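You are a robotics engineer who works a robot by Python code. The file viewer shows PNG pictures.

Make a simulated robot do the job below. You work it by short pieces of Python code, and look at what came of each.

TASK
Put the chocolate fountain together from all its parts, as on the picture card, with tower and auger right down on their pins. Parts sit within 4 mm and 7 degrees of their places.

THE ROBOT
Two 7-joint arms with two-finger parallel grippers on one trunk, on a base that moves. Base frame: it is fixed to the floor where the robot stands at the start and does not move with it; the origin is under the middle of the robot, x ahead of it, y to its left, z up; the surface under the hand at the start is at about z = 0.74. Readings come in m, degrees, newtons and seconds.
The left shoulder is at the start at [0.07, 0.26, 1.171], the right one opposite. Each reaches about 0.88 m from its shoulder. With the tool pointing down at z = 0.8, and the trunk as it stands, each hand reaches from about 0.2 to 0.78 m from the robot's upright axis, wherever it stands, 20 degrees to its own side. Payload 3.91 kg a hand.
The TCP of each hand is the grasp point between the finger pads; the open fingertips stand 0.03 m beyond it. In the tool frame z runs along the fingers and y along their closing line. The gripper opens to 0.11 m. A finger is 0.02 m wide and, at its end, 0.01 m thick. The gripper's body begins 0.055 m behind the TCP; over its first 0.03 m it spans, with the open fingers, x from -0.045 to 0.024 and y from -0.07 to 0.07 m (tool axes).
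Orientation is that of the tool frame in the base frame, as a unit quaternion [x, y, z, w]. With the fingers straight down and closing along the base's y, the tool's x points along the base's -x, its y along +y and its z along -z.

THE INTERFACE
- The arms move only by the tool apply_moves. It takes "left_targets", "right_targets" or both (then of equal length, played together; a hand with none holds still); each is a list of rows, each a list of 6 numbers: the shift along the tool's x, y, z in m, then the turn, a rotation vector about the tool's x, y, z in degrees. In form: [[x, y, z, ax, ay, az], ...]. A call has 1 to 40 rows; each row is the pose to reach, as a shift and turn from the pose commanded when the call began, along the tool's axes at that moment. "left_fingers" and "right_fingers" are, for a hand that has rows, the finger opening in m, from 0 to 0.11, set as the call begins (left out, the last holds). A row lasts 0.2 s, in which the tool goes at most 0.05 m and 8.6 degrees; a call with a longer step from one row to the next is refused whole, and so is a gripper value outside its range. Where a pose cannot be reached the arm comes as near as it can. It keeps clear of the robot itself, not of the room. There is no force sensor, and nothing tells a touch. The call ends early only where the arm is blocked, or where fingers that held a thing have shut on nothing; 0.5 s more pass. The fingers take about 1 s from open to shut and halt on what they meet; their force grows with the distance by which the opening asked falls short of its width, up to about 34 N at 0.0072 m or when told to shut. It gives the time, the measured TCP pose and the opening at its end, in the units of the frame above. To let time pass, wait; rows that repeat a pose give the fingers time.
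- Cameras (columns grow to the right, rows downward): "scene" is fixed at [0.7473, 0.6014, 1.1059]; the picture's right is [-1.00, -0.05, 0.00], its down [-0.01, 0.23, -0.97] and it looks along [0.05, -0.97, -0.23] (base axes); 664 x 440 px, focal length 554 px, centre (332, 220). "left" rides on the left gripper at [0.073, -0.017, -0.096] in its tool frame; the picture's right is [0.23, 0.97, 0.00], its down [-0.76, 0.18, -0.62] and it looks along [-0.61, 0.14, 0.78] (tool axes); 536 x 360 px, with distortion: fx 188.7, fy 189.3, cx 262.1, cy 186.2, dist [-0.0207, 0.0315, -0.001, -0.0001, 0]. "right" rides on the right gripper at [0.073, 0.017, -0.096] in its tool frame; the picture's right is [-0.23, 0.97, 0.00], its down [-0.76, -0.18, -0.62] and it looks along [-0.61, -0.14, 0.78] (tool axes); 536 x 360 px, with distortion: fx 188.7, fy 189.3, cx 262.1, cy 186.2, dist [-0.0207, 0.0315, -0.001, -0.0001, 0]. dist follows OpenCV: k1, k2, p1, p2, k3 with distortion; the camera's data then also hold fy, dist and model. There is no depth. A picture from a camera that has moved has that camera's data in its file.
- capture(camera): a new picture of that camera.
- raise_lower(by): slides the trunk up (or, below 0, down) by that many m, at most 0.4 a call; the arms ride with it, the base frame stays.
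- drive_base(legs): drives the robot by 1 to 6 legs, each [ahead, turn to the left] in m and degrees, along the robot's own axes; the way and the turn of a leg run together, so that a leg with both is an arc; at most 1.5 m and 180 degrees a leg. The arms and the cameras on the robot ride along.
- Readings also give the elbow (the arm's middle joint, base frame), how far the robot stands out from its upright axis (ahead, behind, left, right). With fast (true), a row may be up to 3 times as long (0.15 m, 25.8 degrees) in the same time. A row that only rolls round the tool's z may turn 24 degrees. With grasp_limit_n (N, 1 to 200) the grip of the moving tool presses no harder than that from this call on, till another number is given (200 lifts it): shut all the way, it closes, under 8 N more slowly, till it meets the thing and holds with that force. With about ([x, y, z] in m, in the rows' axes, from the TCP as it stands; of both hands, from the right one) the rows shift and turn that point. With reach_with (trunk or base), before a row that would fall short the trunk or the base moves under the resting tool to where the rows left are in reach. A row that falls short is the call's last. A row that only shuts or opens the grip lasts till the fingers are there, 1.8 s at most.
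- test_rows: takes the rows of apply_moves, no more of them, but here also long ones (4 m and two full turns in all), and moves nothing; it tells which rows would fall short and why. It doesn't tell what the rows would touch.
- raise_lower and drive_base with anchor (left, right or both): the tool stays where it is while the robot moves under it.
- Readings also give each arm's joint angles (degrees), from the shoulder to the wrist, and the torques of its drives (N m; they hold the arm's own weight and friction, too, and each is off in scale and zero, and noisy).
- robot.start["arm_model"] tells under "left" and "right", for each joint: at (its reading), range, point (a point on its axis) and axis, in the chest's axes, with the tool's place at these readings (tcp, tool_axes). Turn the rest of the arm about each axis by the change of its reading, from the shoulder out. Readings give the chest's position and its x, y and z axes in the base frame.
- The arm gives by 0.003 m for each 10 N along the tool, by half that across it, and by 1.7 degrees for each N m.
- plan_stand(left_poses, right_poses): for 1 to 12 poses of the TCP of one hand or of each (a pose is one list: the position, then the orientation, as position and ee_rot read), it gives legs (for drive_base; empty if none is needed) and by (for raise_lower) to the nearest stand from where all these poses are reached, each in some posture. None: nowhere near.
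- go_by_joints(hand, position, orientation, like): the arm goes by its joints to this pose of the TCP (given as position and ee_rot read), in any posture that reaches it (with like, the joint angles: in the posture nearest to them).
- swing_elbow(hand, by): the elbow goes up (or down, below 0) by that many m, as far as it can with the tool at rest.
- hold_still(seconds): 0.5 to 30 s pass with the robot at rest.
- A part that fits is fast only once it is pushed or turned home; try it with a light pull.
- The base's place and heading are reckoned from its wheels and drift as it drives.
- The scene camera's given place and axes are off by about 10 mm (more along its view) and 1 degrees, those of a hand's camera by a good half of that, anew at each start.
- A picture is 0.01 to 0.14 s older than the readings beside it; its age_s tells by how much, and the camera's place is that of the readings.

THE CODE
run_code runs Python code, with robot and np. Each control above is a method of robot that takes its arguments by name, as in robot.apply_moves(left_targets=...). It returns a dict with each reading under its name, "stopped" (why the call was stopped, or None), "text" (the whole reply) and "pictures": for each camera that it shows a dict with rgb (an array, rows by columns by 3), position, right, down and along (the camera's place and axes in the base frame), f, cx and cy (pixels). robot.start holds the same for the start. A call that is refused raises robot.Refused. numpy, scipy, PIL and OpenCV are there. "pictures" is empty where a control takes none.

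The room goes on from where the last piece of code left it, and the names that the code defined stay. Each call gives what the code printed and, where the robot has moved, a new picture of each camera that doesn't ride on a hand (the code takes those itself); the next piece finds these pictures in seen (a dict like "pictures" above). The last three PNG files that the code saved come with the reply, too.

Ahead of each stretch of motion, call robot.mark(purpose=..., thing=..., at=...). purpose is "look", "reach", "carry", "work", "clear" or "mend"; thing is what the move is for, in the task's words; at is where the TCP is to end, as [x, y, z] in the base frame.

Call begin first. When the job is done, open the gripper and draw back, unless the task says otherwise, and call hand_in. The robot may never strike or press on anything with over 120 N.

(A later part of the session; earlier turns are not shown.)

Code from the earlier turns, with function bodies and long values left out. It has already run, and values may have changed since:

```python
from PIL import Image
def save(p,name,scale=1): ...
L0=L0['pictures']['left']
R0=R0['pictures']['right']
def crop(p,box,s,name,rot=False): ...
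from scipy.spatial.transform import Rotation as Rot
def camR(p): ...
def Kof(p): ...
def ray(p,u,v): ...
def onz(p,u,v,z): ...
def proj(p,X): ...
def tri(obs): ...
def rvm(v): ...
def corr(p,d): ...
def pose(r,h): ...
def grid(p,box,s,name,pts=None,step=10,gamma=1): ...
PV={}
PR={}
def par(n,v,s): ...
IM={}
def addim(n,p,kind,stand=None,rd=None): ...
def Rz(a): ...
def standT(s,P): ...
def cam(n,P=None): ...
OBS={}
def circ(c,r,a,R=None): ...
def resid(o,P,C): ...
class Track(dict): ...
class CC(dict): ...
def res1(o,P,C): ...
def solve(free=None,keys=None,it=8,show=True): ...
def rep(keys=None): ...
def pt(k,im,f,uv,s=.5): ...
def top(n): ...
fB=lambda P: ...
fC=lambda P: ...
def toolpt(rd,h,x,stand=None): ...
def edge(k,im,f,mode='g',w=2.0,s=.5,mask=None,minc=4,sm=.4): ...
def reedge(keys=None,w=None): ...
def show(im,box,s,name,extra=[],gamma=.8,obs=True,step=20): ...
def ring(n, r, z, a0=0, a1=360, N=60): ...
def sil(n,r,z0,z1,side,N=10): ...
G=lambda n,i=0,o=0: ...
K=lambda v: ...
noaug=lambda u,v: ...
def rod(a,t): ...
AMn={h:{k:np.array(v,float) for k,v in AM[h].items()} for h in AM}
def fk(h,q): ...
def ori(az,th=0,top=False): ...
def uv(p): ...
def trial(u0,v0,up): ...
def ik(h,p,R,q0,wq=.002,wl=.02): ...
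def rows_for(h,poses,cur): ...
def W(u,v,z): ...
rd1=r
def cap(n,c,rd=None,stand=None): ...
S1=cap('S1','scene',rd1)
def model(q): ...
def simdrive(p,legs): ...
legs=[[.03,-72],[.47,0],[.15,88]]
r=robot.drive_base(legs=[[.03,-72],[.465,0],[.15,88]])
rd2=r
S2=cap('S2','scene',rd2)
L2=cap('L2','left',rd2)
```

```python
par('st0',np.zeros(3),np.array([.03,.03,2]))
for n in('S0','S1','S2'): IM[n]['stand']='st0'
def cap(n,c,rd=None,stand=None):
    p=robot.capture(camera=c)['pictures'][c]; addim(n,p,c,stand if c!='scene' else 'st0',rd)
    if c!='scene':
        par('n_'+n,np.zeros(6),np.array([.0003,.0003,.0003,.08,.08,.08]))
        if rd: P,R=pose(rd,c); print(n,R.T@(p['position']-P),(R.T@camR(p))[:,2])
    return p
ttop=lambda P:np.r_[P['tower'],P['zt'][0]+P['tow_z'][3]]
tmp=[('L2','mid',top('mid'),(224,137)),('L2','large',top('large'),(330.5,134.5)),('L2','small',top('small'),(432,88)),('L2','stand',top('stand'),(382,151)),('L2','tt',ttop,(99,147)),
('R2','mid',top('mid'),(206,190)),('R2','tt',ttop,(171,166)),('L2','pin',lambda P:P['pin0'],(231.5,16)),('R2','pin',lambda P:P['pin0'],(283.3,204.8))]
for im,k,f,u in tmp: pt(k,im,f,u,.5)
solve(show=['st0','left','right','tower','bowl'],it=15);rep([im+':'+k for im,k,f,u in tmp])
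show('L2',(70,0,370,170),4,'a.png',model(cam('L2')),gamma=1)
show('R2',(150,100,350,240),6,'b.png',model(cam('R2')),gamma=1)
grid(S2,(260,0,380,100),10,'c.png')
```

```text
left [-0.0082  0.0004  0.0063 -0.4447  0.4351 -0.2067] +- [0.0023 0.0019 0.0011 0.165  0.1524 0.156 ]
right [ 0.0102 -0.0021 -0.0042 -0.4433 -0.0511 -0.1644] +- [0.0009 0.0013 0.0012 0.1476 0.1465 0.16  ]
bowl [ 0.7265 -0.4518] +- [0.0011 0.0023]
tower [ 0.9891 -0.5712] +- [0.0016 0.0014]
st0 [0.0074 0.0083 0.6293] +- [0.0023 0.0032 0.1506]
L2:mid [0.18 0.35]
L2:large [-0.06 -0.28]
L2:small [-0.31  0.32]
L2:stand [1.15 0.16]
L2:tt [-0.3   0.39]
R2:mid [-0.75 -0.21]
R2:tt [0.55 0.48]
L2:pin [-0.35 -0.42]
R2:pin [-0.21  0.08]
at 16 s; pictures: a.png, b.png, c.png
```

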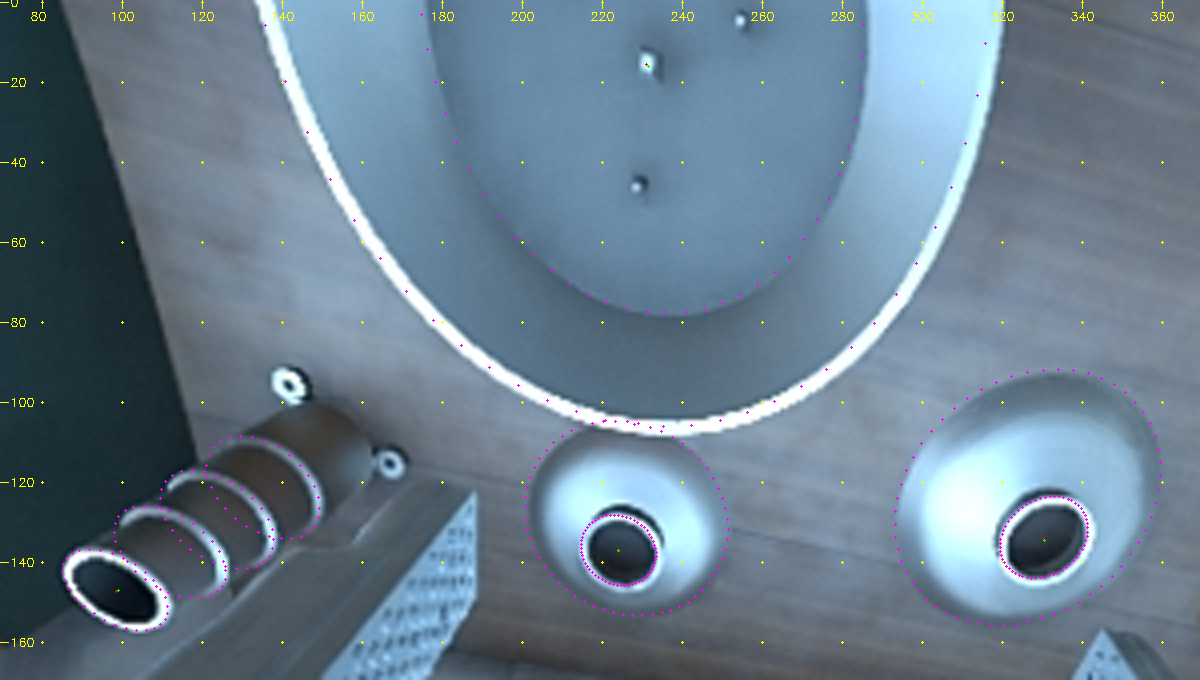

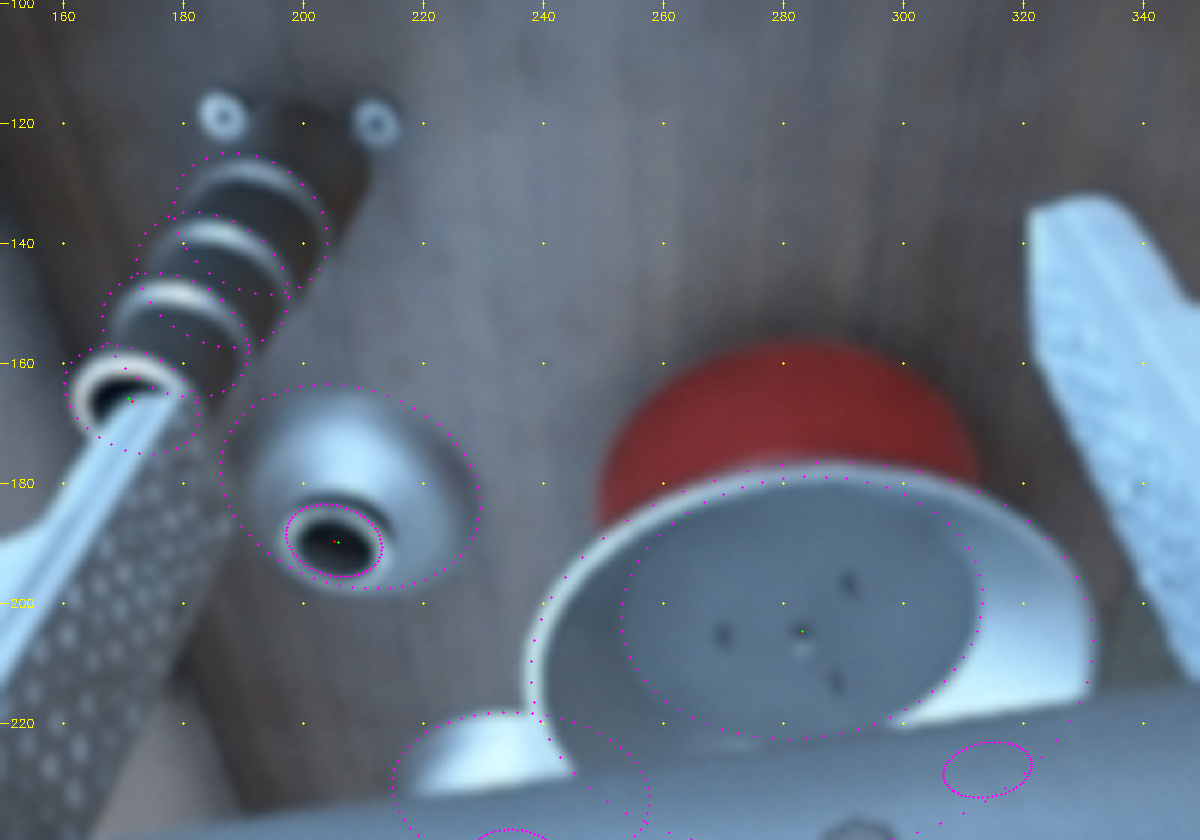

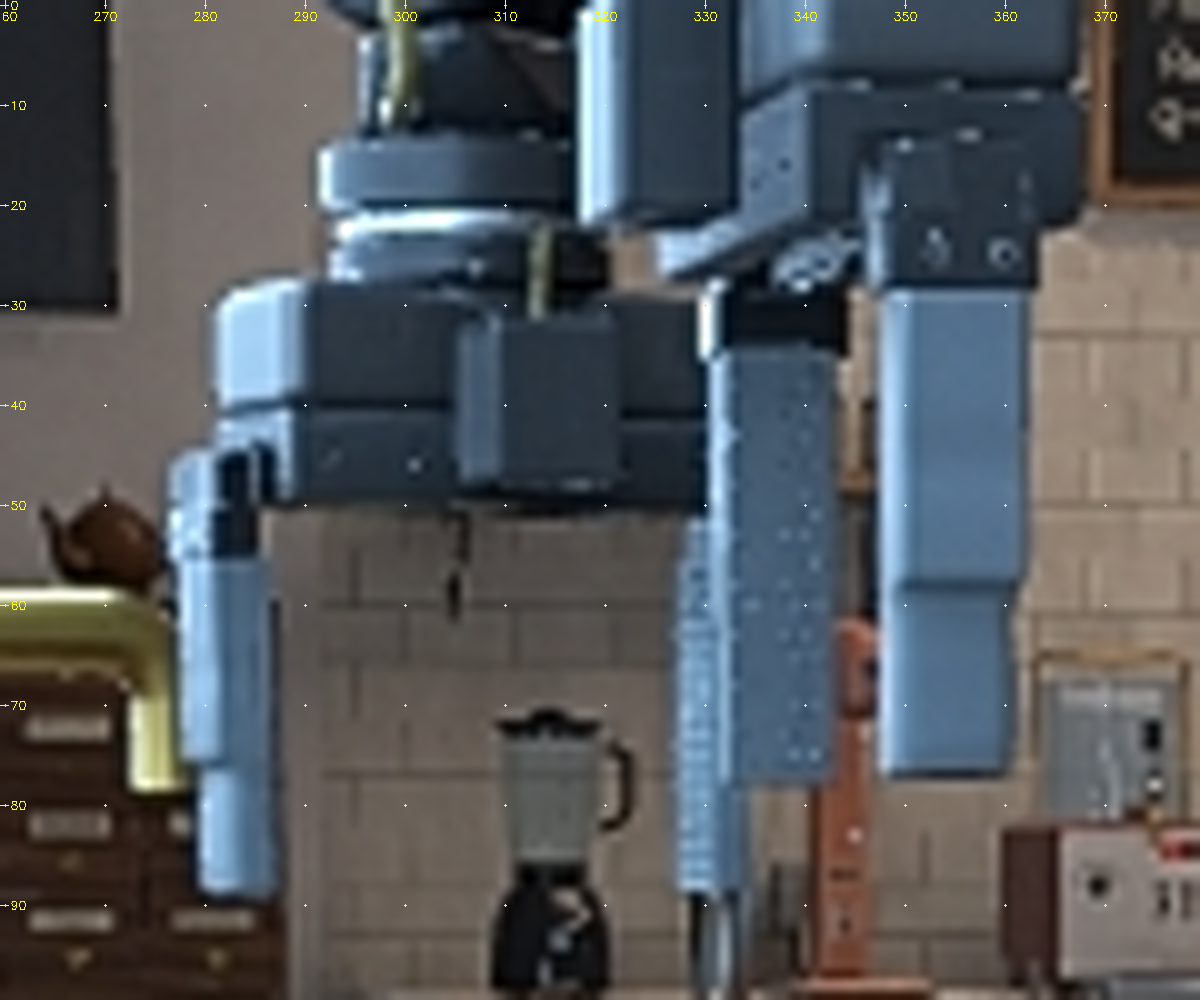

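```python
for im,k,f,u in tmp: del OBS[im+':'+k]
for c in('left','right'): par('k_'+c,np.zeros(3),np.array([.002,.5,.5]))
par('k_scene',np.zeros(3),np.array([.002,.5,.5]))
def cam(n,P=None):
    P=PV if P is None else P
    I=IM[n]; q=corr(I['p'],P[I['kind']])
    if 'n_'+n in P: q=corr(q,P['n_'+n])
    R,t=standT(I['stand'],P)
    q['position']=R@q['position']+t
    for k in('right','down','along'): q[k]=R@q[k]
    k=P['k_'+I['kind']]; q['fy']=q.get('fy',q['f'])*(1+k[0]); q['f']=q['f']*(1+k[0]); q['cx']=q['cx']+k[1]; q['cy']=q['cy']+k[2]
    return q
par('tow_rr',[.0255,.0225,.0195,.0162],.002)
edge('rim','L2',ring('bowl',G('bowl_r'),G('bowl_h'),N=120),'r',2,sm=1.2)
edge('floor','L2',ring('bowl',G('bowl_r',1),G('floor_h'),N=100),'g',2,minc=2)
edge('rim','R2',ring('bowl',G('bowl_r'),G('bowl_h'),N=120),'r',2,sm=1.2,mask=lambda u,v:v<222 and u<320)
edge('floor','R2',ring('bowl',G('bowl_r',1),G('floor_h'),N=100),'g',2,minc=3,mask=lambda u,v:186<v<216 and u>290,sm=.8)
for n in('small','mid','large'): edge(n+'top','L2',ring(n,G(n+'_r',0),G(n+'_h')),'r',1.3)
edge('midtop','R2',ring('mid',G('mid_r',0),G('mid_h')),'r',1.3,s=.8)
edge('standtop','L2',ring('stand',G('stand_r'),G('stand_h'),-125,125),'g',1.6)
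edge('tt','L2',ring('tower',G('tow_rr',3),G('tow_z',3)),'r',1.6)
edge('tt','R2',ring('tower',G('tow_rr',3),G('tow_z',3)),'r',1.6,mask=lambda u,v:v<163 or u<165)
for i in range(3):
    for im in('L2','R2')+(('L0',) if i<2 else ()): edge('towr%d'%i,im,ring('tower',G('tow_rr',i),G('tow_z',i),-65,65,24),'r',2)
for i in range(4): edge('towr%d'%i,'S0',ring('tower',G('tow_rr',i),G('tow_z',i),-70,70,20),'r',2)
par('lug',[.037,106,.01],np.array([.003,10,.004]))
def lug(i): return lambda P:circ(np.r_[P['tower'],P['zt'][0]+P['lug'][2]],P['lug'][0],np.array([P['lug'][1]+120*i]))
pt('lug0','L2',lug(0),(166.8,115.4),.4);pt('lug1','L2',lug(1),(141.5,95.7),.4)
pt('lug1','R2',lug(1),(212.2,120.1),.4);pt('lug2','R2',lug(2),(186.7,118.9),.4)
pt('lug0','S0',lug(0),(254.3,251.8),.8);pt('lug1','S0',lug(1),(267,243.8),.8);pt('lug2','S0',lug(2),(238,245.8),.8)
pt('rf1','S2',toolpt(rd2,'right',[0,-.06,.03]),(283.2,88.6),.7)
pt('rf2','S2',toolpt(rd2,'right',[0,.06,.03]),(330.7,88.6),.7)
pt('lf1','S2',toolpt(rd2,'left',[0,-.06,.03]),(336.7,77.8),.7)
pt('lf2','S2',toolpt(rd2,'left',[0,.06,.03]),(354,76.7),.7)
del OBS['L0:pin'],OBS['R0:pin'],OBS['pinc']
solve(show=False);reedge(w=1.5);solve();rep([k for k in OBS if OBS[k]['t']=='pt'])
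a=grid(L2,(150,110,210,210),8,None);b=grid(L2,(325,150,385,250),8,None);Image.fromarray(np.hstack([a,b])).save('a.png')
a=grid(R0,(140,155,200,255),8,None,gamma=.7);b=grid(R0,(310,120,370,220),8,None,gamma=.7);Image.fromarray(np.hstack([a,b])).save('b.png')
a=grid(L2,(216,0,266,56),12,None);b=grid(L0,(0,106,50,162),12,None);Image.fromarray(np.hstack([a,b])).save('c.png')
```

```text
scene [-0.0009  0.0004  0.0066 -0.329   0.2413  0.0672] +- [0.0036 0.0018 0.005  0.086  0.1418 0.0678]
left [-0.0069  0.0014  0.0077 -0.2315  0.3003 -0.1845] +- [0.0021 0.0015 0.001  0.1348 0.1113 0.1228]
right [ 0.0099 -0.0023 -0.0046 -0.5422  0.0304 -0.2036] +- [0.001  0.001  0.0013 0.1595 0.1245 0.1271]
zt [0.7412] +- [0.0022]
small [ 0.6285 -0.0221] +- [0.0014 0.0044]
large [ 0.8105 -0.1511] +- [0.0012 0.0034]
mid [ 0.9481 -0.3819] +- [0.0012 0.0021]
crown [ 0.5392 -0.2955] +- [0.0015 0.003 ]
stand [0.7844 0.0368] +- [0.0016 0.0045]
bowl [ 0.7254 -0.4483] +- [0.0007 0.0019]
tower [ 0.986  -0.5682] +- [0.0011 0.0011]
small_h [0.0359] +- [0.0004]
large_h [0.046] +- [0.0004]
mid_h [0.0414] +- [0.0005]
crown_h [0.0281] +- [0.0004]
stand_h [0.0115] +- [0.0004]
bowl_h [0.1419] +- [0.0009]
cardA [ 0.56   -0.1726  0.9763] +- [0.0017 0.0037 0.0012]
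cardB [ 0.5084 -0.001 ] +- [0.002  0.0048]
cardC [ 0.5803 -0.1679  0.0028] +- [0.0017 0.0039 0.0007]
small_r [0.0209 0.0227 0.0505] +- [0.0002 0.0002 0.0004]
mid_r [0.024  0.0255 0.0677] +- [0.0003 0.0003 0.0007]
large_r [0.027  0.0283 0.0871] +- [0.0003 0.0004 0.0006]
crown_r [0.0273 0.03   0.0228] +- [0.0002 0.005  0.0002]
stand_r [0.0339] +- [0.0003]
bowl_r [0.1216 0.0838 0.1   ] +- [0.0007 0.0005 0.01  ]
floor_h [0.1] +- [0.0008]
tow_r [0.0187 0.0224 0.0253 0.0282] +- [0.0003 0.0003 0.0003 0.0003]
tow_z [0.0837 0.1283 0.166  0.2035] +- [0.0008 0.0009 0.0011 0.0013]
n_R1 [ 0.0001  0.      0.0001 -0.0572  0.0551  0.0364] +- [0.0003 0.0003 0.0003 0.0701 0.0671 0.0709]
n_L0 [-0.      0.0001 -0.0001 -0.0229 -0.0164 -0.0168] +- [0.0003 0.0003 0.0003 0.0684 0.0679 0.0691]
n_R0 [-0.     -0.0001 -0.      0.0546 -0.0457 -0.0445] +- [0.0003 0.0003 0.0003 0.0703 0.0725 0.0702]
n_R2 [-0.      0.     -0.0001 -0.0071 -0.0089  0.0044] +- [0.0003 0.0003 0.0003 0.0669 0.0673 0.0737]
n_L2 [ 0.     -0.0001  0.0001  0.0187  0.0217  0.0135] +- [0.0003 0.0003 0.0003 0.0686 0.0681 0.0692]
st0 [0.0082 0.0112 0.2597] +- [0.002  0.0027 0.1081]
k_left [-0.     -0.0426 -0.1436] +- [0.0018 0.3538 0.3813]
k_right [-0.0004 -0.0563  0.0513] +- [0.0018 0.3678 0.4558]
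k_scene [-0.0003 -0.0258 -0.1184] +- [0.0017 0.4944 0.4934]
tow_rr [0.0262 0.0232 0.0203 0.0168] +- [0.0004 0.0004 0.0004 0.0002]
lug [  0.0369 103.9366   0.0108] +- [0.0005 0.7919 0.001 ]
S0:cA [-0.24 -0.83]
L0:cA [ 0.34 -0.39]
R0:cA [-0.08  0.04]
S0:cB [-0.27  0.18]
L0:cB [ 0.15 -0.28]
S0:cC [-0.33 -0.23]
R0:cC [ 0.11 -0.52]
S0:rf1 [ 0.29 -0.19]
S0:rf2 [0.07 0.12]
S0:lf1 [ 0.   -0.51]
S0:lf2 [-0.33 -0.64]
S1:rf1 [1.33 0.6 ]
S1:rf2 [ 0.93 -0.6 ]
L2:lug0 [0.18 0.03]
L2:lug1 [0.08 0.18]
R2:lug1 [-0.02 -0.01]
R2:lug2 [-0.26  0.09]
S0:lug0 [-0.22  0.13]
S0:lug1 [-0.18  0.3 ]
S0:lug2 [ 0.29 -0.16]
S2:rf1 [0.1  0.42]
S2:rf2 [-0.25  0.11]
S2:lf1 [ 0.08 -0.1 ]
S2:lf2 [-0.1   0.25]
at 16 s; pictures: a.png, b.png, c.png
```

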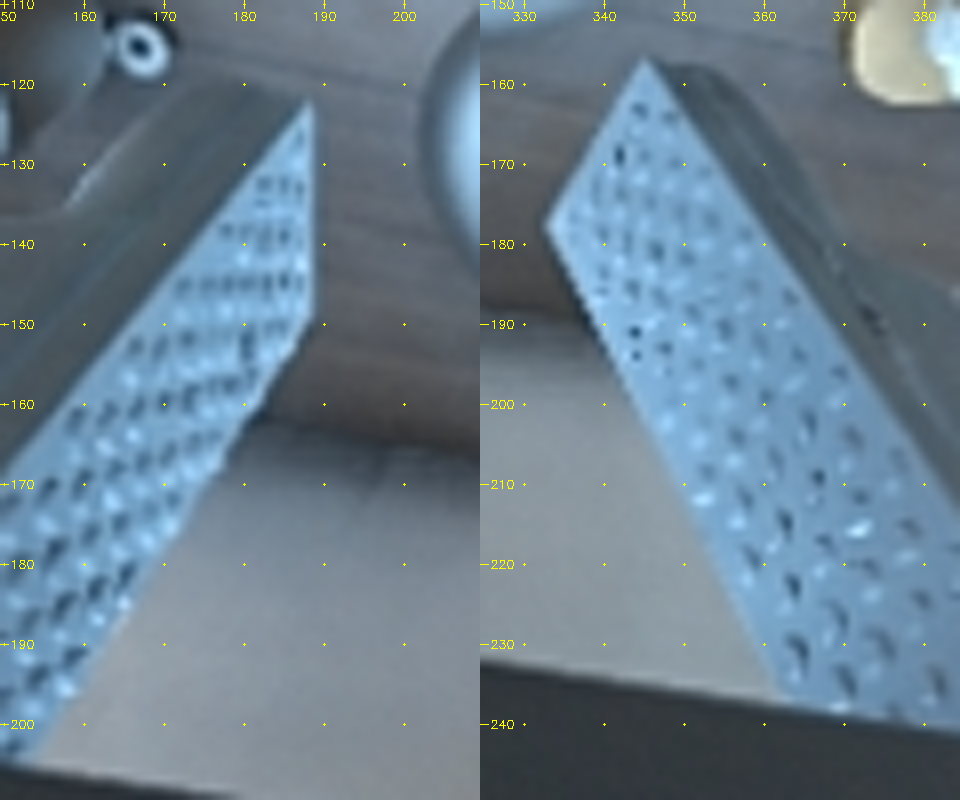

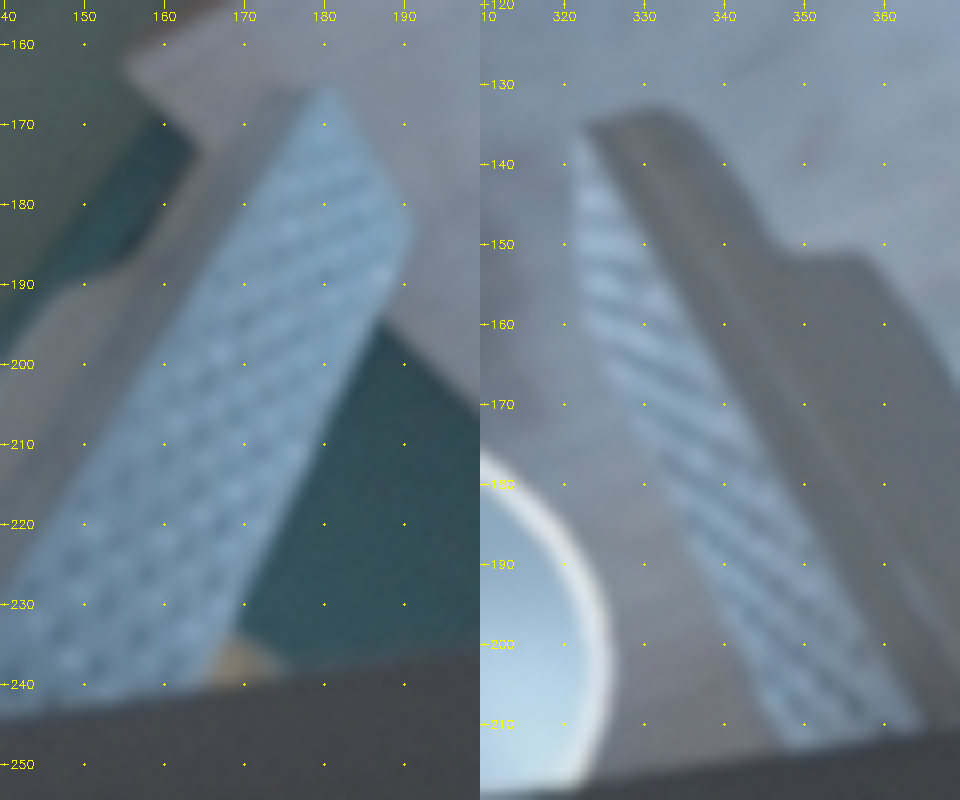

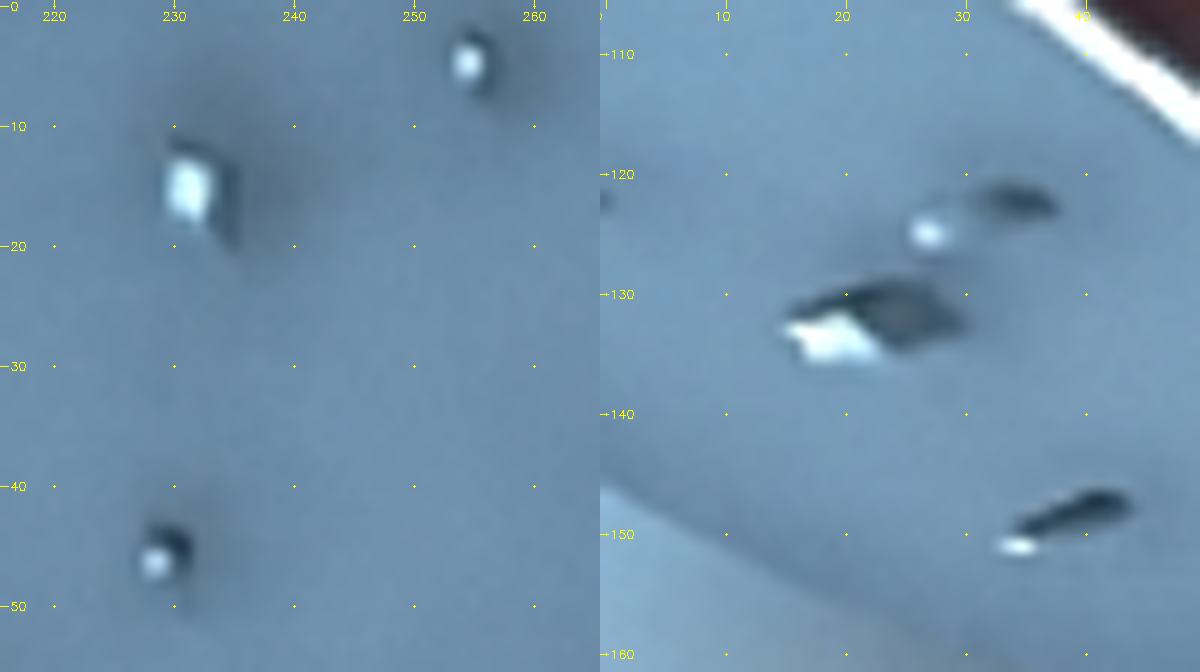

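```python
def toolcam(p,h):
    s=-1 if h=='left' else 1; q=dict(p); q['position']=np.array([.0727,s*.017,-.0959])
    al=np.array([-.6081,-s*.1421,.781]);al/=np.linalg.norm(al); rt=np.array([-s*.1421,.6081,0]);rt/=np.linalg.norm(rt)
    q['along'],q['right'],q['down']=al,rt,np.cross(al,rt); return q
addim('Lt',toolcam(L2,'left'),'left');addim('Rt',toolcam(R0,'right'),'right')
par('fing',[.01,.055,.03],np.array([.0005,.0003,.0005]))
def fc(sx,sy): return lambda P:P['fing']*[sx,sy,1]
for im,l in(('Lt',[((1,-1),(188.4,121.6)),((-1,-1),(188.6,148.8)),((1,1),(345.2,156.2)),((-1,1),(332.7,177.8))]),('Rt',[((1,-1),(180.2,163.8)),((-1,-1),(191.8,183.2)),((1,1),(321,134.3)),((-1,1),(322,159))])):
    for s,u in l: pt('f%d%d'%s,im,fc(*s),u,.5 if im=='Lt' else .7)
rep([k for k in OBS if k[1]=='t'])
par('pins',[.037,22,.018],np.array([.003,10,.005]))
def pin(i,fr=1): return lambda P:circ(np.r_[P['bowl'],P['zt'][0]+P['floor_h'][0]+fr*P['pins'][2]],P['pins'][0],np.array([P['pins'][1]+120*i]))
pt('p0','L2',pin(0),(228.5,46.3),.3);pt('p1','L2',pin(1),(254.6,4.7),.3)
pt('p0','L0',pin(0),(34.4,150.9),.4);pt('p1','L0',pin(1),(27,124.8),.4)
pt('p2','S0',pin(2),(376.2,211),.6)
pt('p0','R1',pin(0),(74.5,10.7),.8);pt('p1','R1',pin(1),(128.8,31.3),.8)
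solve();rep([k for k in OBS if OBS[k]['t']=='pt'])
def tcp_from_cam(n):
    I=IM[n];t=toolcam(I['p'],I['kind']);R=camR(I['p'])@camR(t).T;return I['p']['position']-R@t['position'],R
for n in('L0','L1','L2','R0','R1','R2'):
    p,R=tcp_from_cam(n);p2,R2_=pose(IM[n]['rd'],IM[n]['kind']);print(n,p,p2-p,np.degrees(Rot.from_matrix(R2_@R.T).as_rotvec()),R[:,2])
```

```text
Lt:f1-1 [5.02 3.34]
Lt:f-1-1 [4.5  2.81]
Lt:f11 [0.79 2.78]
Lt:f-11 [0.77 2.24]
Rt:f1-1 [-0.09  0.54]
Rt:f-1-1 [-0.38  0.26]
Rt:f11 [-1.37  0.95]
Rt:f-11 [-1.42 -0.17]
scene [-0.005   0.0018  0.0024 -0.3126  0.3601  0.0971] +- [0.002  0.0013 0.0023 0.085  0.1127 0.0595]
left [-0.0047  0.0034  0.0094 -0.1082  0.1734 -0.0743] +- [0.0004 0.0004 0.0007 0.1231 0.0887 0.0825]
right [ 0.0095 -0.0017 -0.0048 -0.4632 -0.0574 -0.1208] +- [0.0004 0.0005 0.0008 0.139  0.107  0.099 ]
zt [0.739] +- [0.0009]
small [ 0.6292 -0.0173] +- [0.0011 0.0013]
large [ 0.8118 -0.1475] +- [0.0009 0.0011]
mid [ 0.9496 -0.3798] +- [0.0007 0.0009]
crown [ 0.5388 -0.2921] +- [0.0008 0.001 ]
stand [0.7861 0.0414] +- [0.0012 0.0014]
bowl [ 0.7257 -0.4459] +- [0.0005 0.0006]
tower [ 0.9872 -0.567 ] +- [0.0006 0.0006]
small_h [0.0361] +- [0.0004]
large_h [0.0462] +- [0.0004]
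mid_h [0.0416] +- [0.0005]
crown_h [0.0283] +- [0.0004]
stand_h [0.0115] +- [0.0004]
bowl_h [0.1426] +- [0.0005]
cardA [ 0.5604 -0.1683  0.9753] +- [0.0012 0.0013 0.0009]
cardB [0.5089 0.0045] +- [0.0014 0.0017]
cardC [ 0.5805 -0.1638  0.0028] +- [0.0013 0.0018 0.0007]
small_r [0.021  0.0228 0.0507] +- [0.0002 0.0002 0.0004]
mid_r [0.0241 0.0256 0.068 ] +- [0.0003 0.0002 0.0006]
large_r [0.0271 0.0284 0.0876] +- [0.0002 0.0003 0.0004]
crown_r [0.0275 0.03   0.0229] +- [0.0002 0.005  0.0002]
stand_r [0.0341] +- [0.0002]
bowl_r [0.1223 0.0842 0.1   ] +- [0.0003 0.0003 0.01  ]
floor_h [0.1005] +- [0.0006]
tow_r [0.0188 0.0225 0.0255 0.0283] +- [0.0002 0.0003 0.0002 0.0003]
tow_z [0.0842 0.129  0.167  0.2046] +- [0.0006 0.0006 0.0007 0.0006]
n_R1 [ 0.0001  0.      0.     -0.039   0.0455  0.0481] +- [0.0003 0.0003 0.0003 0.0685 0.0652 0.0689]
n_L0 [-0.      0.0001 -0.0001 -0.0164 -0.0257 -0.0319] +- [0.0003 0.0003 0.0003 0.068  0.0671 0.0666]
n_R0 [ 0.0001 -0.0001 -0.      0.0623 -0.0133 -0.0452] +- [0.0003 0.0003 0.0003 0.0669 0.0686 0.0682]
n_R2 [-0.      0.     -0.     -0.0233 -0.0201  0.0114] +- [0.0003 0.0003 0.0003 0.0655 0.0653 0.0729]
n_L2 [ 0.     -0.0001 -0.0001  0.0323  0.0338  0.0183] +- [0.0003 0.0003 0.0003 0.0668 0.067  0.0672]
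st0 [0.007  0.0143 0.2412] +- [0.0009 0.0009 0.106 ]
k_left [-0.0013 -0.1005 -0.3606] +- [0.0017 0.3343 0.3435]
k_right [-0.0001 -0.1601 -0.044 ] +- [0.0017 0.3158 0.4189]
k_scene [-0.0004 -0.028  -0.1799] +- [0.0017 0.4941 0.4919]
tow_rr [0.0263 0.0233 0.0205 0.0169] +- [0.0004 0.0004 0.0004 0.0002]
lug [  0.0372 103.9827   0.011 ] +- [0.0005 0.7848 0.001 ]
fing [0.0101 0.0554 0.0298] +- [0.0002 0.0002 0.0004]
pins [ 0.037  15.7304  0.0165] +- [0.0003 0.3616 0.0006]
S0:cA [-0.49 -0.77]
L0:cA [ 0.18 -0.48]
R0:cA [0.1  0.03]
S0:cB [-0.42  0.28]
L0:cB [ 0.23 -0.44]
S0:cC [-0.33 -0.23]
R0:cC [ 0.11 -0.52]
S0:rf1 [ 0.34 -0.38]
S0:rf2 [ 0.18 -0.11]
S0:lf1 [ 0.41 -0.69]
S0:lf2 [-0.03 -0.87]
S1:rf1 [1.81 0.42]
S1:rf2 [ 0.97 -0.78]
L2:lug0 [0.28 0.09]
L2:lug1 [0.13 0.28]
R2:lug1 [ 0.   -0.02]
R2:lug2 [-0.27  0.16]
S0:lug0 [-0.17  0.15]
S0:lug1 [-0.18  0.3 ]
S0:lug2 [ 0.23 -0.13]
S2:rf1 [0.41 0.33]
S2:rf2 [-0.27  0.02]
S2:lf1 [ 0.46 -0.17]
S2:lf2 [0.36 0.16]
Lt:f1-1 [ 0.25 -0.16]
Lt:f-1-1 [0.24 0.16]
Lt:f11 [-0.21  0.03]
Lt:f-11 [-0.31  0.13]
Rt:f1-1 [0.05 0.36]
Rt:f-1-1 [-0.15  0.21]
Rt:f11 [-0.05  0.22]
Rt:f-11 [-0.15 -0.67]
L2:p0 [ 0.15 -0.18]
L2:p1 [ 0.14 -0.02]
L0:p0 [ 0.21 -0.15]
L0:p1 [-0.11  0.07]
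S0:p2 [ 0.16 -0.41]
R1:p0 [-0.14 -0.54]
R1:p1 [0.19 0.29]
L0 [0.5016 0.0047 1.145 ] [-0.0005  0.0007  0.0004] [-0.002  -0.25   -0.0799] [-0.0044 -0.002  -1.    ]
L1 [0.5017 0.0045 1.1445] [-0.0005  0.0007  0.0005] [-0.0198 -0.168  -0.0731] [-0.0049 -0.0017 -1.    ]
L2 [ 0.7792 -0.3604  1.1453] [-0.001   0.0002  0.0004] [-0.0792 -0.0402  0.0982] [-0.0024 -0.0009 -1.    ]
R0 [ 0.4589 -0.4382  1.1046] [-0.0005  0.0007  0.0002] [ 0.0387 -0.0115 -0.0243] [-0.0002 -0.0007 -1.    ]
R1 [ 0.5018 -0.3604  1.1247] [-0.0023  0.0004 -0.0006] [0.0376 0.0453 0.0289] [-0.0017 -0.0038 -1.    ]
R2 [ 0.8747 -0.7119  1.1245] [-0.0003 -0.0005 -0.0004] [ 0.0167 -0.0657  0.0668] [-0.0014 -0.0048 -1.    ]
at 16 s; pictures: none, as the robot has not moved
```

```python
from scipy.spatial.transform import Slerp
def toolpt2(n,x,stand=None):
    p,R=tcp_from_cam(n); X=p+np.array(x)@R.T
    def f(P):
        Rs,t=standT(stand,P); return X@Rs.T+t
    return f
for s,rn,ln,sd in(('S0','R0','L0','st0'),('S1','R1',None,'st0'),('S2','R2','L2',None)):
    for k,n,y in(('rf1',rn,-.06),('rf2',rn,.06),('lf1',ln,-.06),('lf2',ln,.06)):
        if n: OBS[s+':'+k]['f']=toolpt2(n,[0,-.055 if (s=='S0' and y<0) else y,.03],sd)
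solve(show=['tower','bowl','zt'])
CMD={'left':(np.array(rd2['left_position']),ori(15.44)),'right':(np.array(rd2['right_position']),ori(119.44))}
def path(cur,wps,blend=.04):
    P=np.array([cur[0]]+[w[0] for w in wps]);Rs=Rot.from_matrix(np.array([cur[1]]+[w[1] for w in wps]))
    d=np.maximum(np.linalg.norm(np.diff(P,axis=0),axis=1),np.degrees((Rs[1:]*Rs[:-1].inv()).magnitude())*.05/8.6)+1e-6
    s=np.r_[0,np.cumsum(d)];sl=Slerp(s,Rs)
    def f(t):
        x=t*s[-1];b=min(blend,x,s[-1]-x);xs=np.clip(x+np.linspace(-b,b,9),0,s[-1])
        return np.array([np.interp(xs,s,P[:,i]).mean() for i in range(3)]),sl(xs).mean().as_matrix()
    return f,s[-1]
def prof(n):
    if n<=2: return np.arange(1,n+1)/n
    i=np.arange(n);v=np.minimum(1,np.minimum((i+1)/2.5,(n-i)/3.5));return np.cumsum(v)/v.sum()
def plan(step=.045,blend=.04,**w):
    F={h:path(CMD[h],w[h],blend) for h in w};Lm=max(v[1] for v in F.values());n=1
    while np.diff(np.r_[0,prof(n)]).max()*Lm>step: n+=1
    return {h:[F[h][0](min(t,1)) for t in prof(n)] for h in w}
LOG=[]
def go(step=.045,blend=.04,lf=None,rf=None,test=False,extra={},**w):
    global rd
    PS=plan(step,blend,**w);a={h+'_targets':rows_for(h,PS[h],CMD[h]) for h in w}
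    if test: print(len(list(PS.values())[0]),'rows:',robot.test_rows(**a)['text']); return PS
    if lf is not None:a['left_fingers']=lf
    if rf is not None:a['right_fingers']=rf
    rd=robot.apply_moves(**a,**extra)
    for h in w: CMD[h]=PS[h][-1]
    LOG.append((dict(CMD),rd));status(w)
def status(hs=('left','right')):
    if rd['stopped']: print('STOPPED',rd['stopped'],rd['text'])
    for h in hs:
        p,R=pose(rd,h);print('t',rd['t'],h,p,'err mm',np.round((p-CMD[h][0])*1e3,1),'deg',np.round(np.degrees(Rot.from_matrix(R@CMD[h][1].T).as_rotvec()),2),'open',rd[h+'_opening'],'\n  q',rd[h+'_joint angles'],'tq',rd[h+'_joint torques'],'elb',rd[h+'_elbow'],'chest',rd['chest position'])
zt=PV['zt'][0];B=PV['bowl'].copy();T=PV['tower'].copy()
Rw=ori(-98,50,True);pw=np.r_[B+.145*np.array([np.cos(np.radians(76)),np.sin(np.radians(76))]),.94]
def fakecam(h,p,R):
    t=cam('Lt' if h=='left' else 'Rt');q=dict(t);q['position']=p+R@t['position']
    for k in('right','down','along'):q[k]=R@t[k]
    return q
fq=fakecam('left',pw,Rw);print(fq['position'],[proj(fq,pin(i)(PV)) for i in range(3)],proj(fq,np.r_[B,.93]))
Rt_=ori(119.44)
mv1=dict(right=[(np.r_[T,1.02],Rt_),(np.r_[T,zt+.2035],Rt_)],left=[(pw+[0,.01,.09],ori(-110,38,True)),(pw,Rw)])
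PS=go(test=True,**mv1)
def tips(p,R,o=.11): return np.array([p+R@[sx*.01,sy*(o/2+.01),.03] for sx in(1,-1) for sy in(1,-1)])
for (p,R),(p2,R2_) in zip(PS['left'],PS['right']): print(p,round(tips(p,R)[:,2].min(),3),p2)
qS=cam('S0');zs=zt+PV['stand_h'][0]
c=[onz(qS,*u,zs) for u in((320,394),(323.3,402.8),(337.6,401.6))];print(c,np.degrees(np.arctan2(*(c[1]-c[0])[[1,0]])),np.degrees(np.arctan2(*(c[2]-c[1])[[1,0]])))
```

```text
zt [0.7389] +- [0.0009]
bowl [ 0.7259 -0.4458] +- [0.0005 0.0006]
tower [ 0.9875 -0.5669] +- [0.0006 0.0006]
[ 0.7844 -0.2795  1.0467] [array([[253.5989,  82.8252]]), array([[304.7712, 101.6302]]), array([[290.0297,  54.864 ]])] [[309.718   11.6049]]
13 rows: every row is in reach
[ 0.7774 -0.3572  1.1404] 1.109 [ 0.8801 -0.7051  1.1189]
[ 0.7758 -0.3512  1.1297] 1.096 [ 0.8914 -0.6905  1.1085]
[ 0.7738 -0.3437  1.1164] 1.081 [ 0.9056 -0.6723  1.0954]
[ 0.7719 -0.3362  1.103 ] 1.067 [ 0.9197 -0.6541  1.0824]
[ 0.7699 -0.3287  1.0897] 1.053 [ 0.9339 -0.6359  1.0693]
[ 0.7679 -0.3212  1.0763] 1.04 [ 0.948  -0.6177  1.0563]
[ 0.7659 -0.3137  1.063 ] 1.028 [ 0.9622 -0.5994  1.0433]
[ 0.7639 -0.3062  1.0497] 1.016 [ 0.9747 -0.5834  1.0286]
[ 0.7621 -0.2995  1.0344] 1.003 [ 0.9829 -0.5728  1.0099]
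[ 0.7611 -0.2982  1.0073] 0.978 [ 0.987  -0.5675  0.9874]
[ 0.761  -0.3013  0.9744] 0.946 [ 0.9875 -0.5669  0.9651]
[ 0.761  -0.3039  0.9515] 0.924 [ 0.9875 -0.5669  0.9499]
[ 0.761  -0.3051  0.94  ] 0.913 [ 0.9875 -0.5669  0.9424]
[array([0.7972, 0.032 , 0.7503]), array([0.7922, 0.0503, 0.7503]), array([0.776 , 0.0471, 0.7503])] 105.27675801909236 -168.76291096276157
at 16 s; pictures: scene
```

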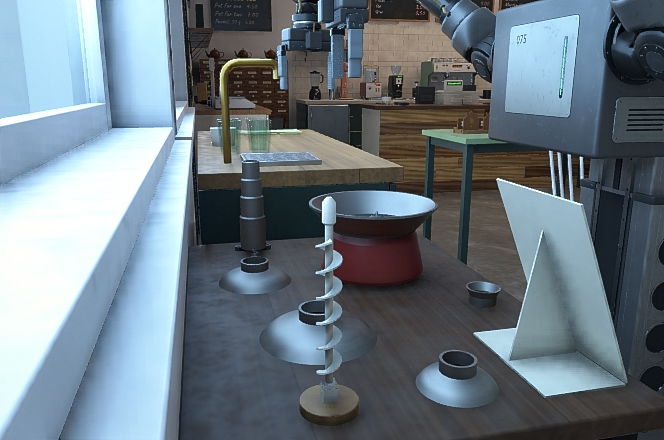

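```python
robot.mark(purpose='reach',thing='tower',at=list(map(float,mv1['right'][-1][0])))
go(rf=.07,**mv1)
cap('S3','scene',rd);cap('R3','right',rd);cap('L3','left',rd)
for n in('R3','L3'): p,R=tcp_from_cam(n);h=IM[n]['kind'];print(p,(p-CMD[h][0])*1e3,np.degrees(Rot.from_matrix(R@CMD[h][1].T).as_rotvec()))
def ex2(): return [pin(i)(PV) for i in range(3)]+[lug(i)(PV) for i in range(3)]
show('R3',(0,0,536,360),2,'a.png',model(cam('R3'))+ex2(),gamma=1,step=40)
show('L3',(0,0,536,360),2,'b.png',model(cam('L3'))+ex2(),gamma=1,step=40)
```

```text
t 18.7 right [ 0.9866 -0.5685  0.9425] err mm [-0.9 -1.6  0.1] deg [-0.26  0.02 -0.11] open 0.0698 
  q [108.5, 16.3, -129.1, 66.7, -65.5, 29.3, 36.6] tq [23.66, -0.03, 5.75, -3.94, -0.02, -0.11, -0.03] elb [0.8009, -0.7161, 1.2694] chest [0.2977, -0.4979, 1.1706]
t 18.7 left [ 0.7614 -0.3064  0.94  ] err mm [ 0.4 -1.3  0. ] deg [-0.14  0.16 -0.12] open 0.1099 
  q [95.0, 30.2, -109.9, 96.0, -32.5, 36.8, -123.5] tq [18.87, -0.11, 10.19, -1.44, 1.5, 0.3, -0.29] elb [0.5799, 0.0194, 1.1916] chest [0.2977, -0.4979, 1.1706]
R3 [ 0.0734  0.0148 -0.0954] [-0.6086 -0.1424  0.7806]
L3 [ 0.0724 -0.0182 -0.0963] [-0.6071  0.1425  0.7817]
[ 0.9889 -0.568   0.942 ] [ 1.4133 -1.0454 -0.3319] [-0.2068 -0.0192 -0.0707]
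[ 0.7626 -0.3062  0.94  ] [ 1.592  -1.0535  0.0216] [-0.2023  0.1947 -0.1075]
at 19 s; pictures: scene, a.png, b.png
```

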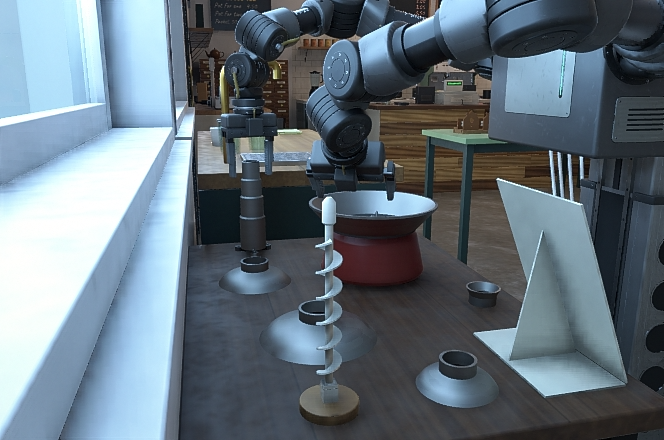

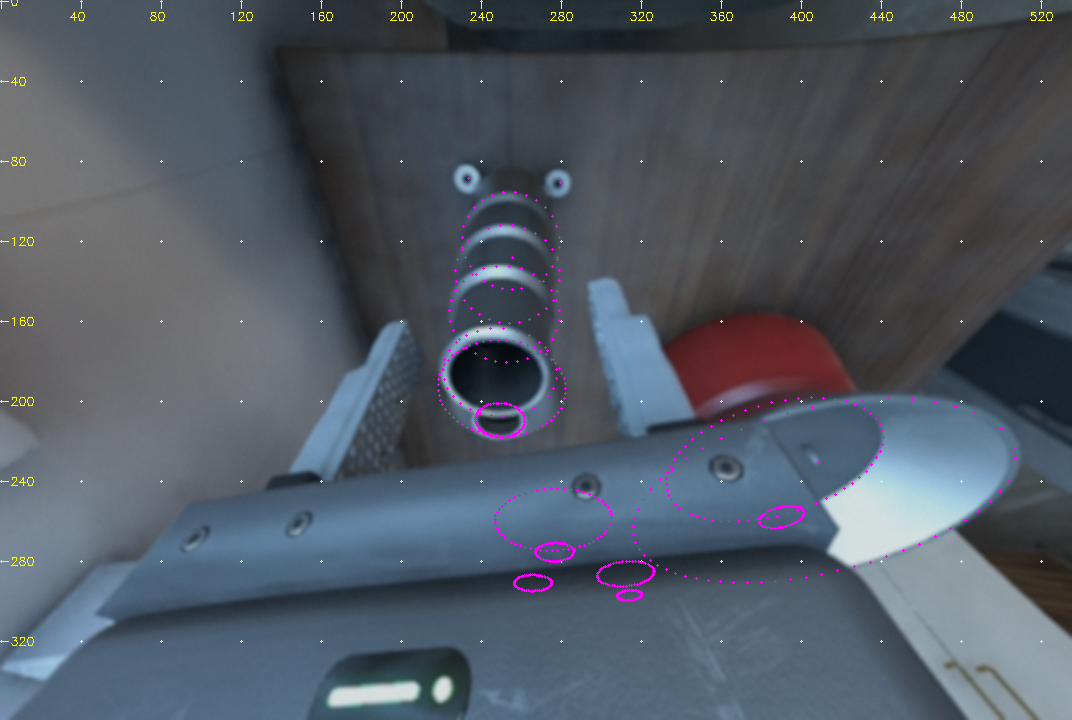

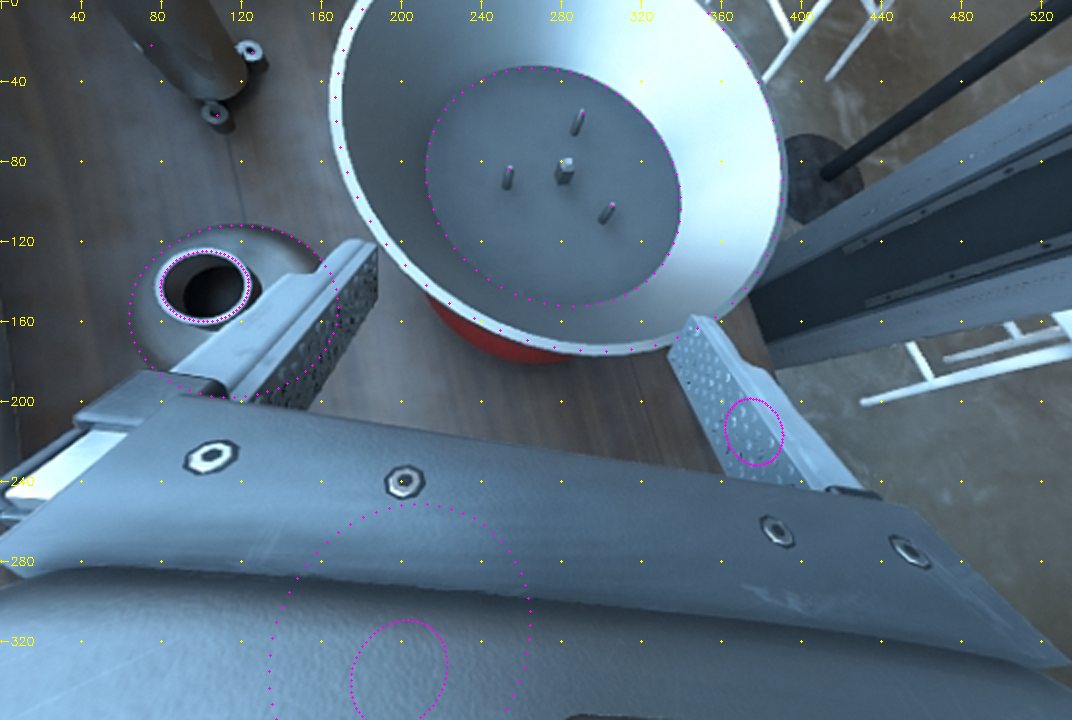

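```python
NS=np.array([.0008,.0008,.0006,.1,.1,.1])
for n in PR:
    if n.startswith('n_'): PR[n]=(PR[n][0],NS.copy())
def cap(n,c,rd=None,stand=None):
    r=robot.capture(camera=c);p=r['pictures'][c]; addim(n,p,c,stand if c!='scene' else 'st0',rd)
    if c!='scene':
        par('n_'+n,np.zeros(6),NS)
        p_,R=tcp_from_cam(n);print(n,'tcp by cam',p_,'vs cmd',np.round((p_-CMD[c][0])*1e3,1),np.round(np.degrees(Rot.from_matrix(R@CMD[c][1].T).as_rotvec()),2))
    return p
edge('tt','R3',ring('tower',G('tow_rr',3),G('tow_z',3)),'r',6,sm=1.5,mask=lambda u,v:v<200)
pt('lug1','R3',lug(1),(278.5,91),.4);pt('lug2','R3',lug(2),(233,89),.4)
pt('lug0','L3',lug(0),(107.3,56.2),.7);pt('lug1','L3',lug(1),(124.5,24.5),.7)
edge('rim','L3',ring('bowl',G('bowl_r'),G('bowl_h'),N=120),'r',2.5,sm=2.2,mask=lambda u,v:u<330 and v>20,minc=2)
edge('floor','L3',ring('bowl',G('bowl_r',1),G('floor_h'),N=100),'g',2,minc=3)
edge('midtop','L3',ring('mid',G('mid_r',0),G('mid_h')),'r',2,sm=1.2,mask=lambda u,v:v<150)
solve(show=False)
edge('tt','R3',ring('tower',G('tow_rr',3),G('tow_z',3)),'r',2,sm=1.8,mask=lambda u,v:v<197,minc=2)
par('tow_ri',.015,.002)
edge('tti','R3',ring('tower',G('tow_ri'),G('tow_z',3)),'g',2,sm=.8)
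solve(show=['zt','tower','bowl','tow_z','tow_rr','tow_ri','lug','left','right','pins','floor_h']+[n for n in PV if n[:2]=='n_'])
def tcp_fit(n):
    I=IM[n];t=cam('Lt' if I['kind']=='left' else 'Rt');s=I['stand'];I['stand']=None;q=cam(n);I['stand']=s
    R=camR(q)@camR(t).T;return q['position']-R@t['position'],R
for n in('L0','L2','L3','R0','R1','R2','R3'):
    p,R=tcp_fit(n);print(n,'cam-fit',np.round((tcp_from_cam(n)[0]-p)*1e3,1),'read-fit',np.round((pose(IM[n]['rd'],IM[n]['kind'])[0]-p)*1e3,1))
p,R=tcp_fit('R3');print('tower top in tool',R.T@(ttop(PV)-p))
show('R3',(190,70,320,230),7,'a.png',gamma=1)
grid(IM['L3']['p'],(244,48,314,118),15,'b.png',gamma=1)
grid(IM['S3']['p'],(210,100,290,200),10,'c.png',gamma=.8)
```

```text
left [-0.005   0.0032  0.0095 -0.1869  0.2384 -0.1032] +- [0.0003 0.0004 0.0007 0.115  0.0867 0.0868]
right [ 0.0096 -0.0018 -0.0045 -0.4982 -0.0785 -0.166 ] +- [0.0004 0.0005 0.0008 0.1395 0.1122 0.1002]
zt [0.7393] +- [0.0008]
bowl [ 0.7261 -0.4459] +- [0.0005 0.0006]
tower [ 0.9878 -0.5665] +- [0.0005 0.0006]
floor_h [0.1006] +- [0.0006]
tow_z [0.0841 0.1288 0.1668 0.2043] +- [0.0006 0.0006 0.0007 0.0007]
n_R1 [ 0.     -0.      0.     -0.0388  0.0385  0.0465] +- [0.0006 0.0007 0.0006 0.0853 0.0798 0.0841]
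n_L0 [-0.0004  0.0001 -0.0004  0.0219 -0.0474 -0.0164] +- [0.0007 0.0007 0.0005 0.081  0.0773 0.0792]
n_R0 [ 0.0005 -0.0002 -0.      0.0431  0.0047 -0.0291] +- [0.0007 0.0006 0.0005 0.0823 0.0809 0.0793]
n_R2 [-0.0004  0.     -0.0002 -0.0227 -0.0311  0.0094] +- [0.0006 0.0006 0.0005 0.0798 0.0802 0.0867]
n_L2 [ 0.     -0.0003 -0.0003  0.0255  0.0112 -0.02  ] +- [0.0006 0.0006 0.0005 0.0812 0.076  0.0733]
tow_rr [0.0263 0.0234 0.0205 0.017 ] +- [0.0004 0.0004 0.0004 0.0001]
lug [  0.037  104.0374   0.0109] +- [0.0003 0.4631 0.0008]
pins [ 0.0369 15.7802  0.0163] +- [0.0003 0.3616 0.0006]
n_R3 [ 0.0009  0.0001  0.0002  0.0069  0.0208 -0.0093] +- [0.0005 0.0006 0.0005 0.0863 0.089  0.093 ]
n_L3 [-0.0004  0.0002  0.0001 -0.0406  0.0302  0.0001] +- [0.0005 0.0006 0.0005 0.0856 0.0783 0.0824]
tow_ri [0.0153] +- [0.0001]
L0 cam-fit [ 0.1  0.5 -0.3] read-fit [-0.4  1.2  0.1]
L2 cam-fit [0.4 0.2 0. ] read-fit [-0.6  0.4  0.4]
L3 cam-fit [-0.3 -0.3  0.2] read-fit [-1.5 -0.5  0.2]
R0 cam-fit [ 0.1 -0.5  0.2] read-fit [-0.4  0.2  0.4]
R1 cam-fit [ 0.1 -0.1 -0. ] read-fit [-2.2  0.3 -0.6]
R2 cam-fit [-0.4 -0.1 -0.2] read-fit [-0.7 -0.6 -0.6]
R3 cam-fit [1.  0.1 0.1] read-fit [-1.3 -0.4  0.6]
tower top in tool [-0.0014 -0.0006 -0.0017]
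at 19 s; pictures: a.png, b.png, c.png
```

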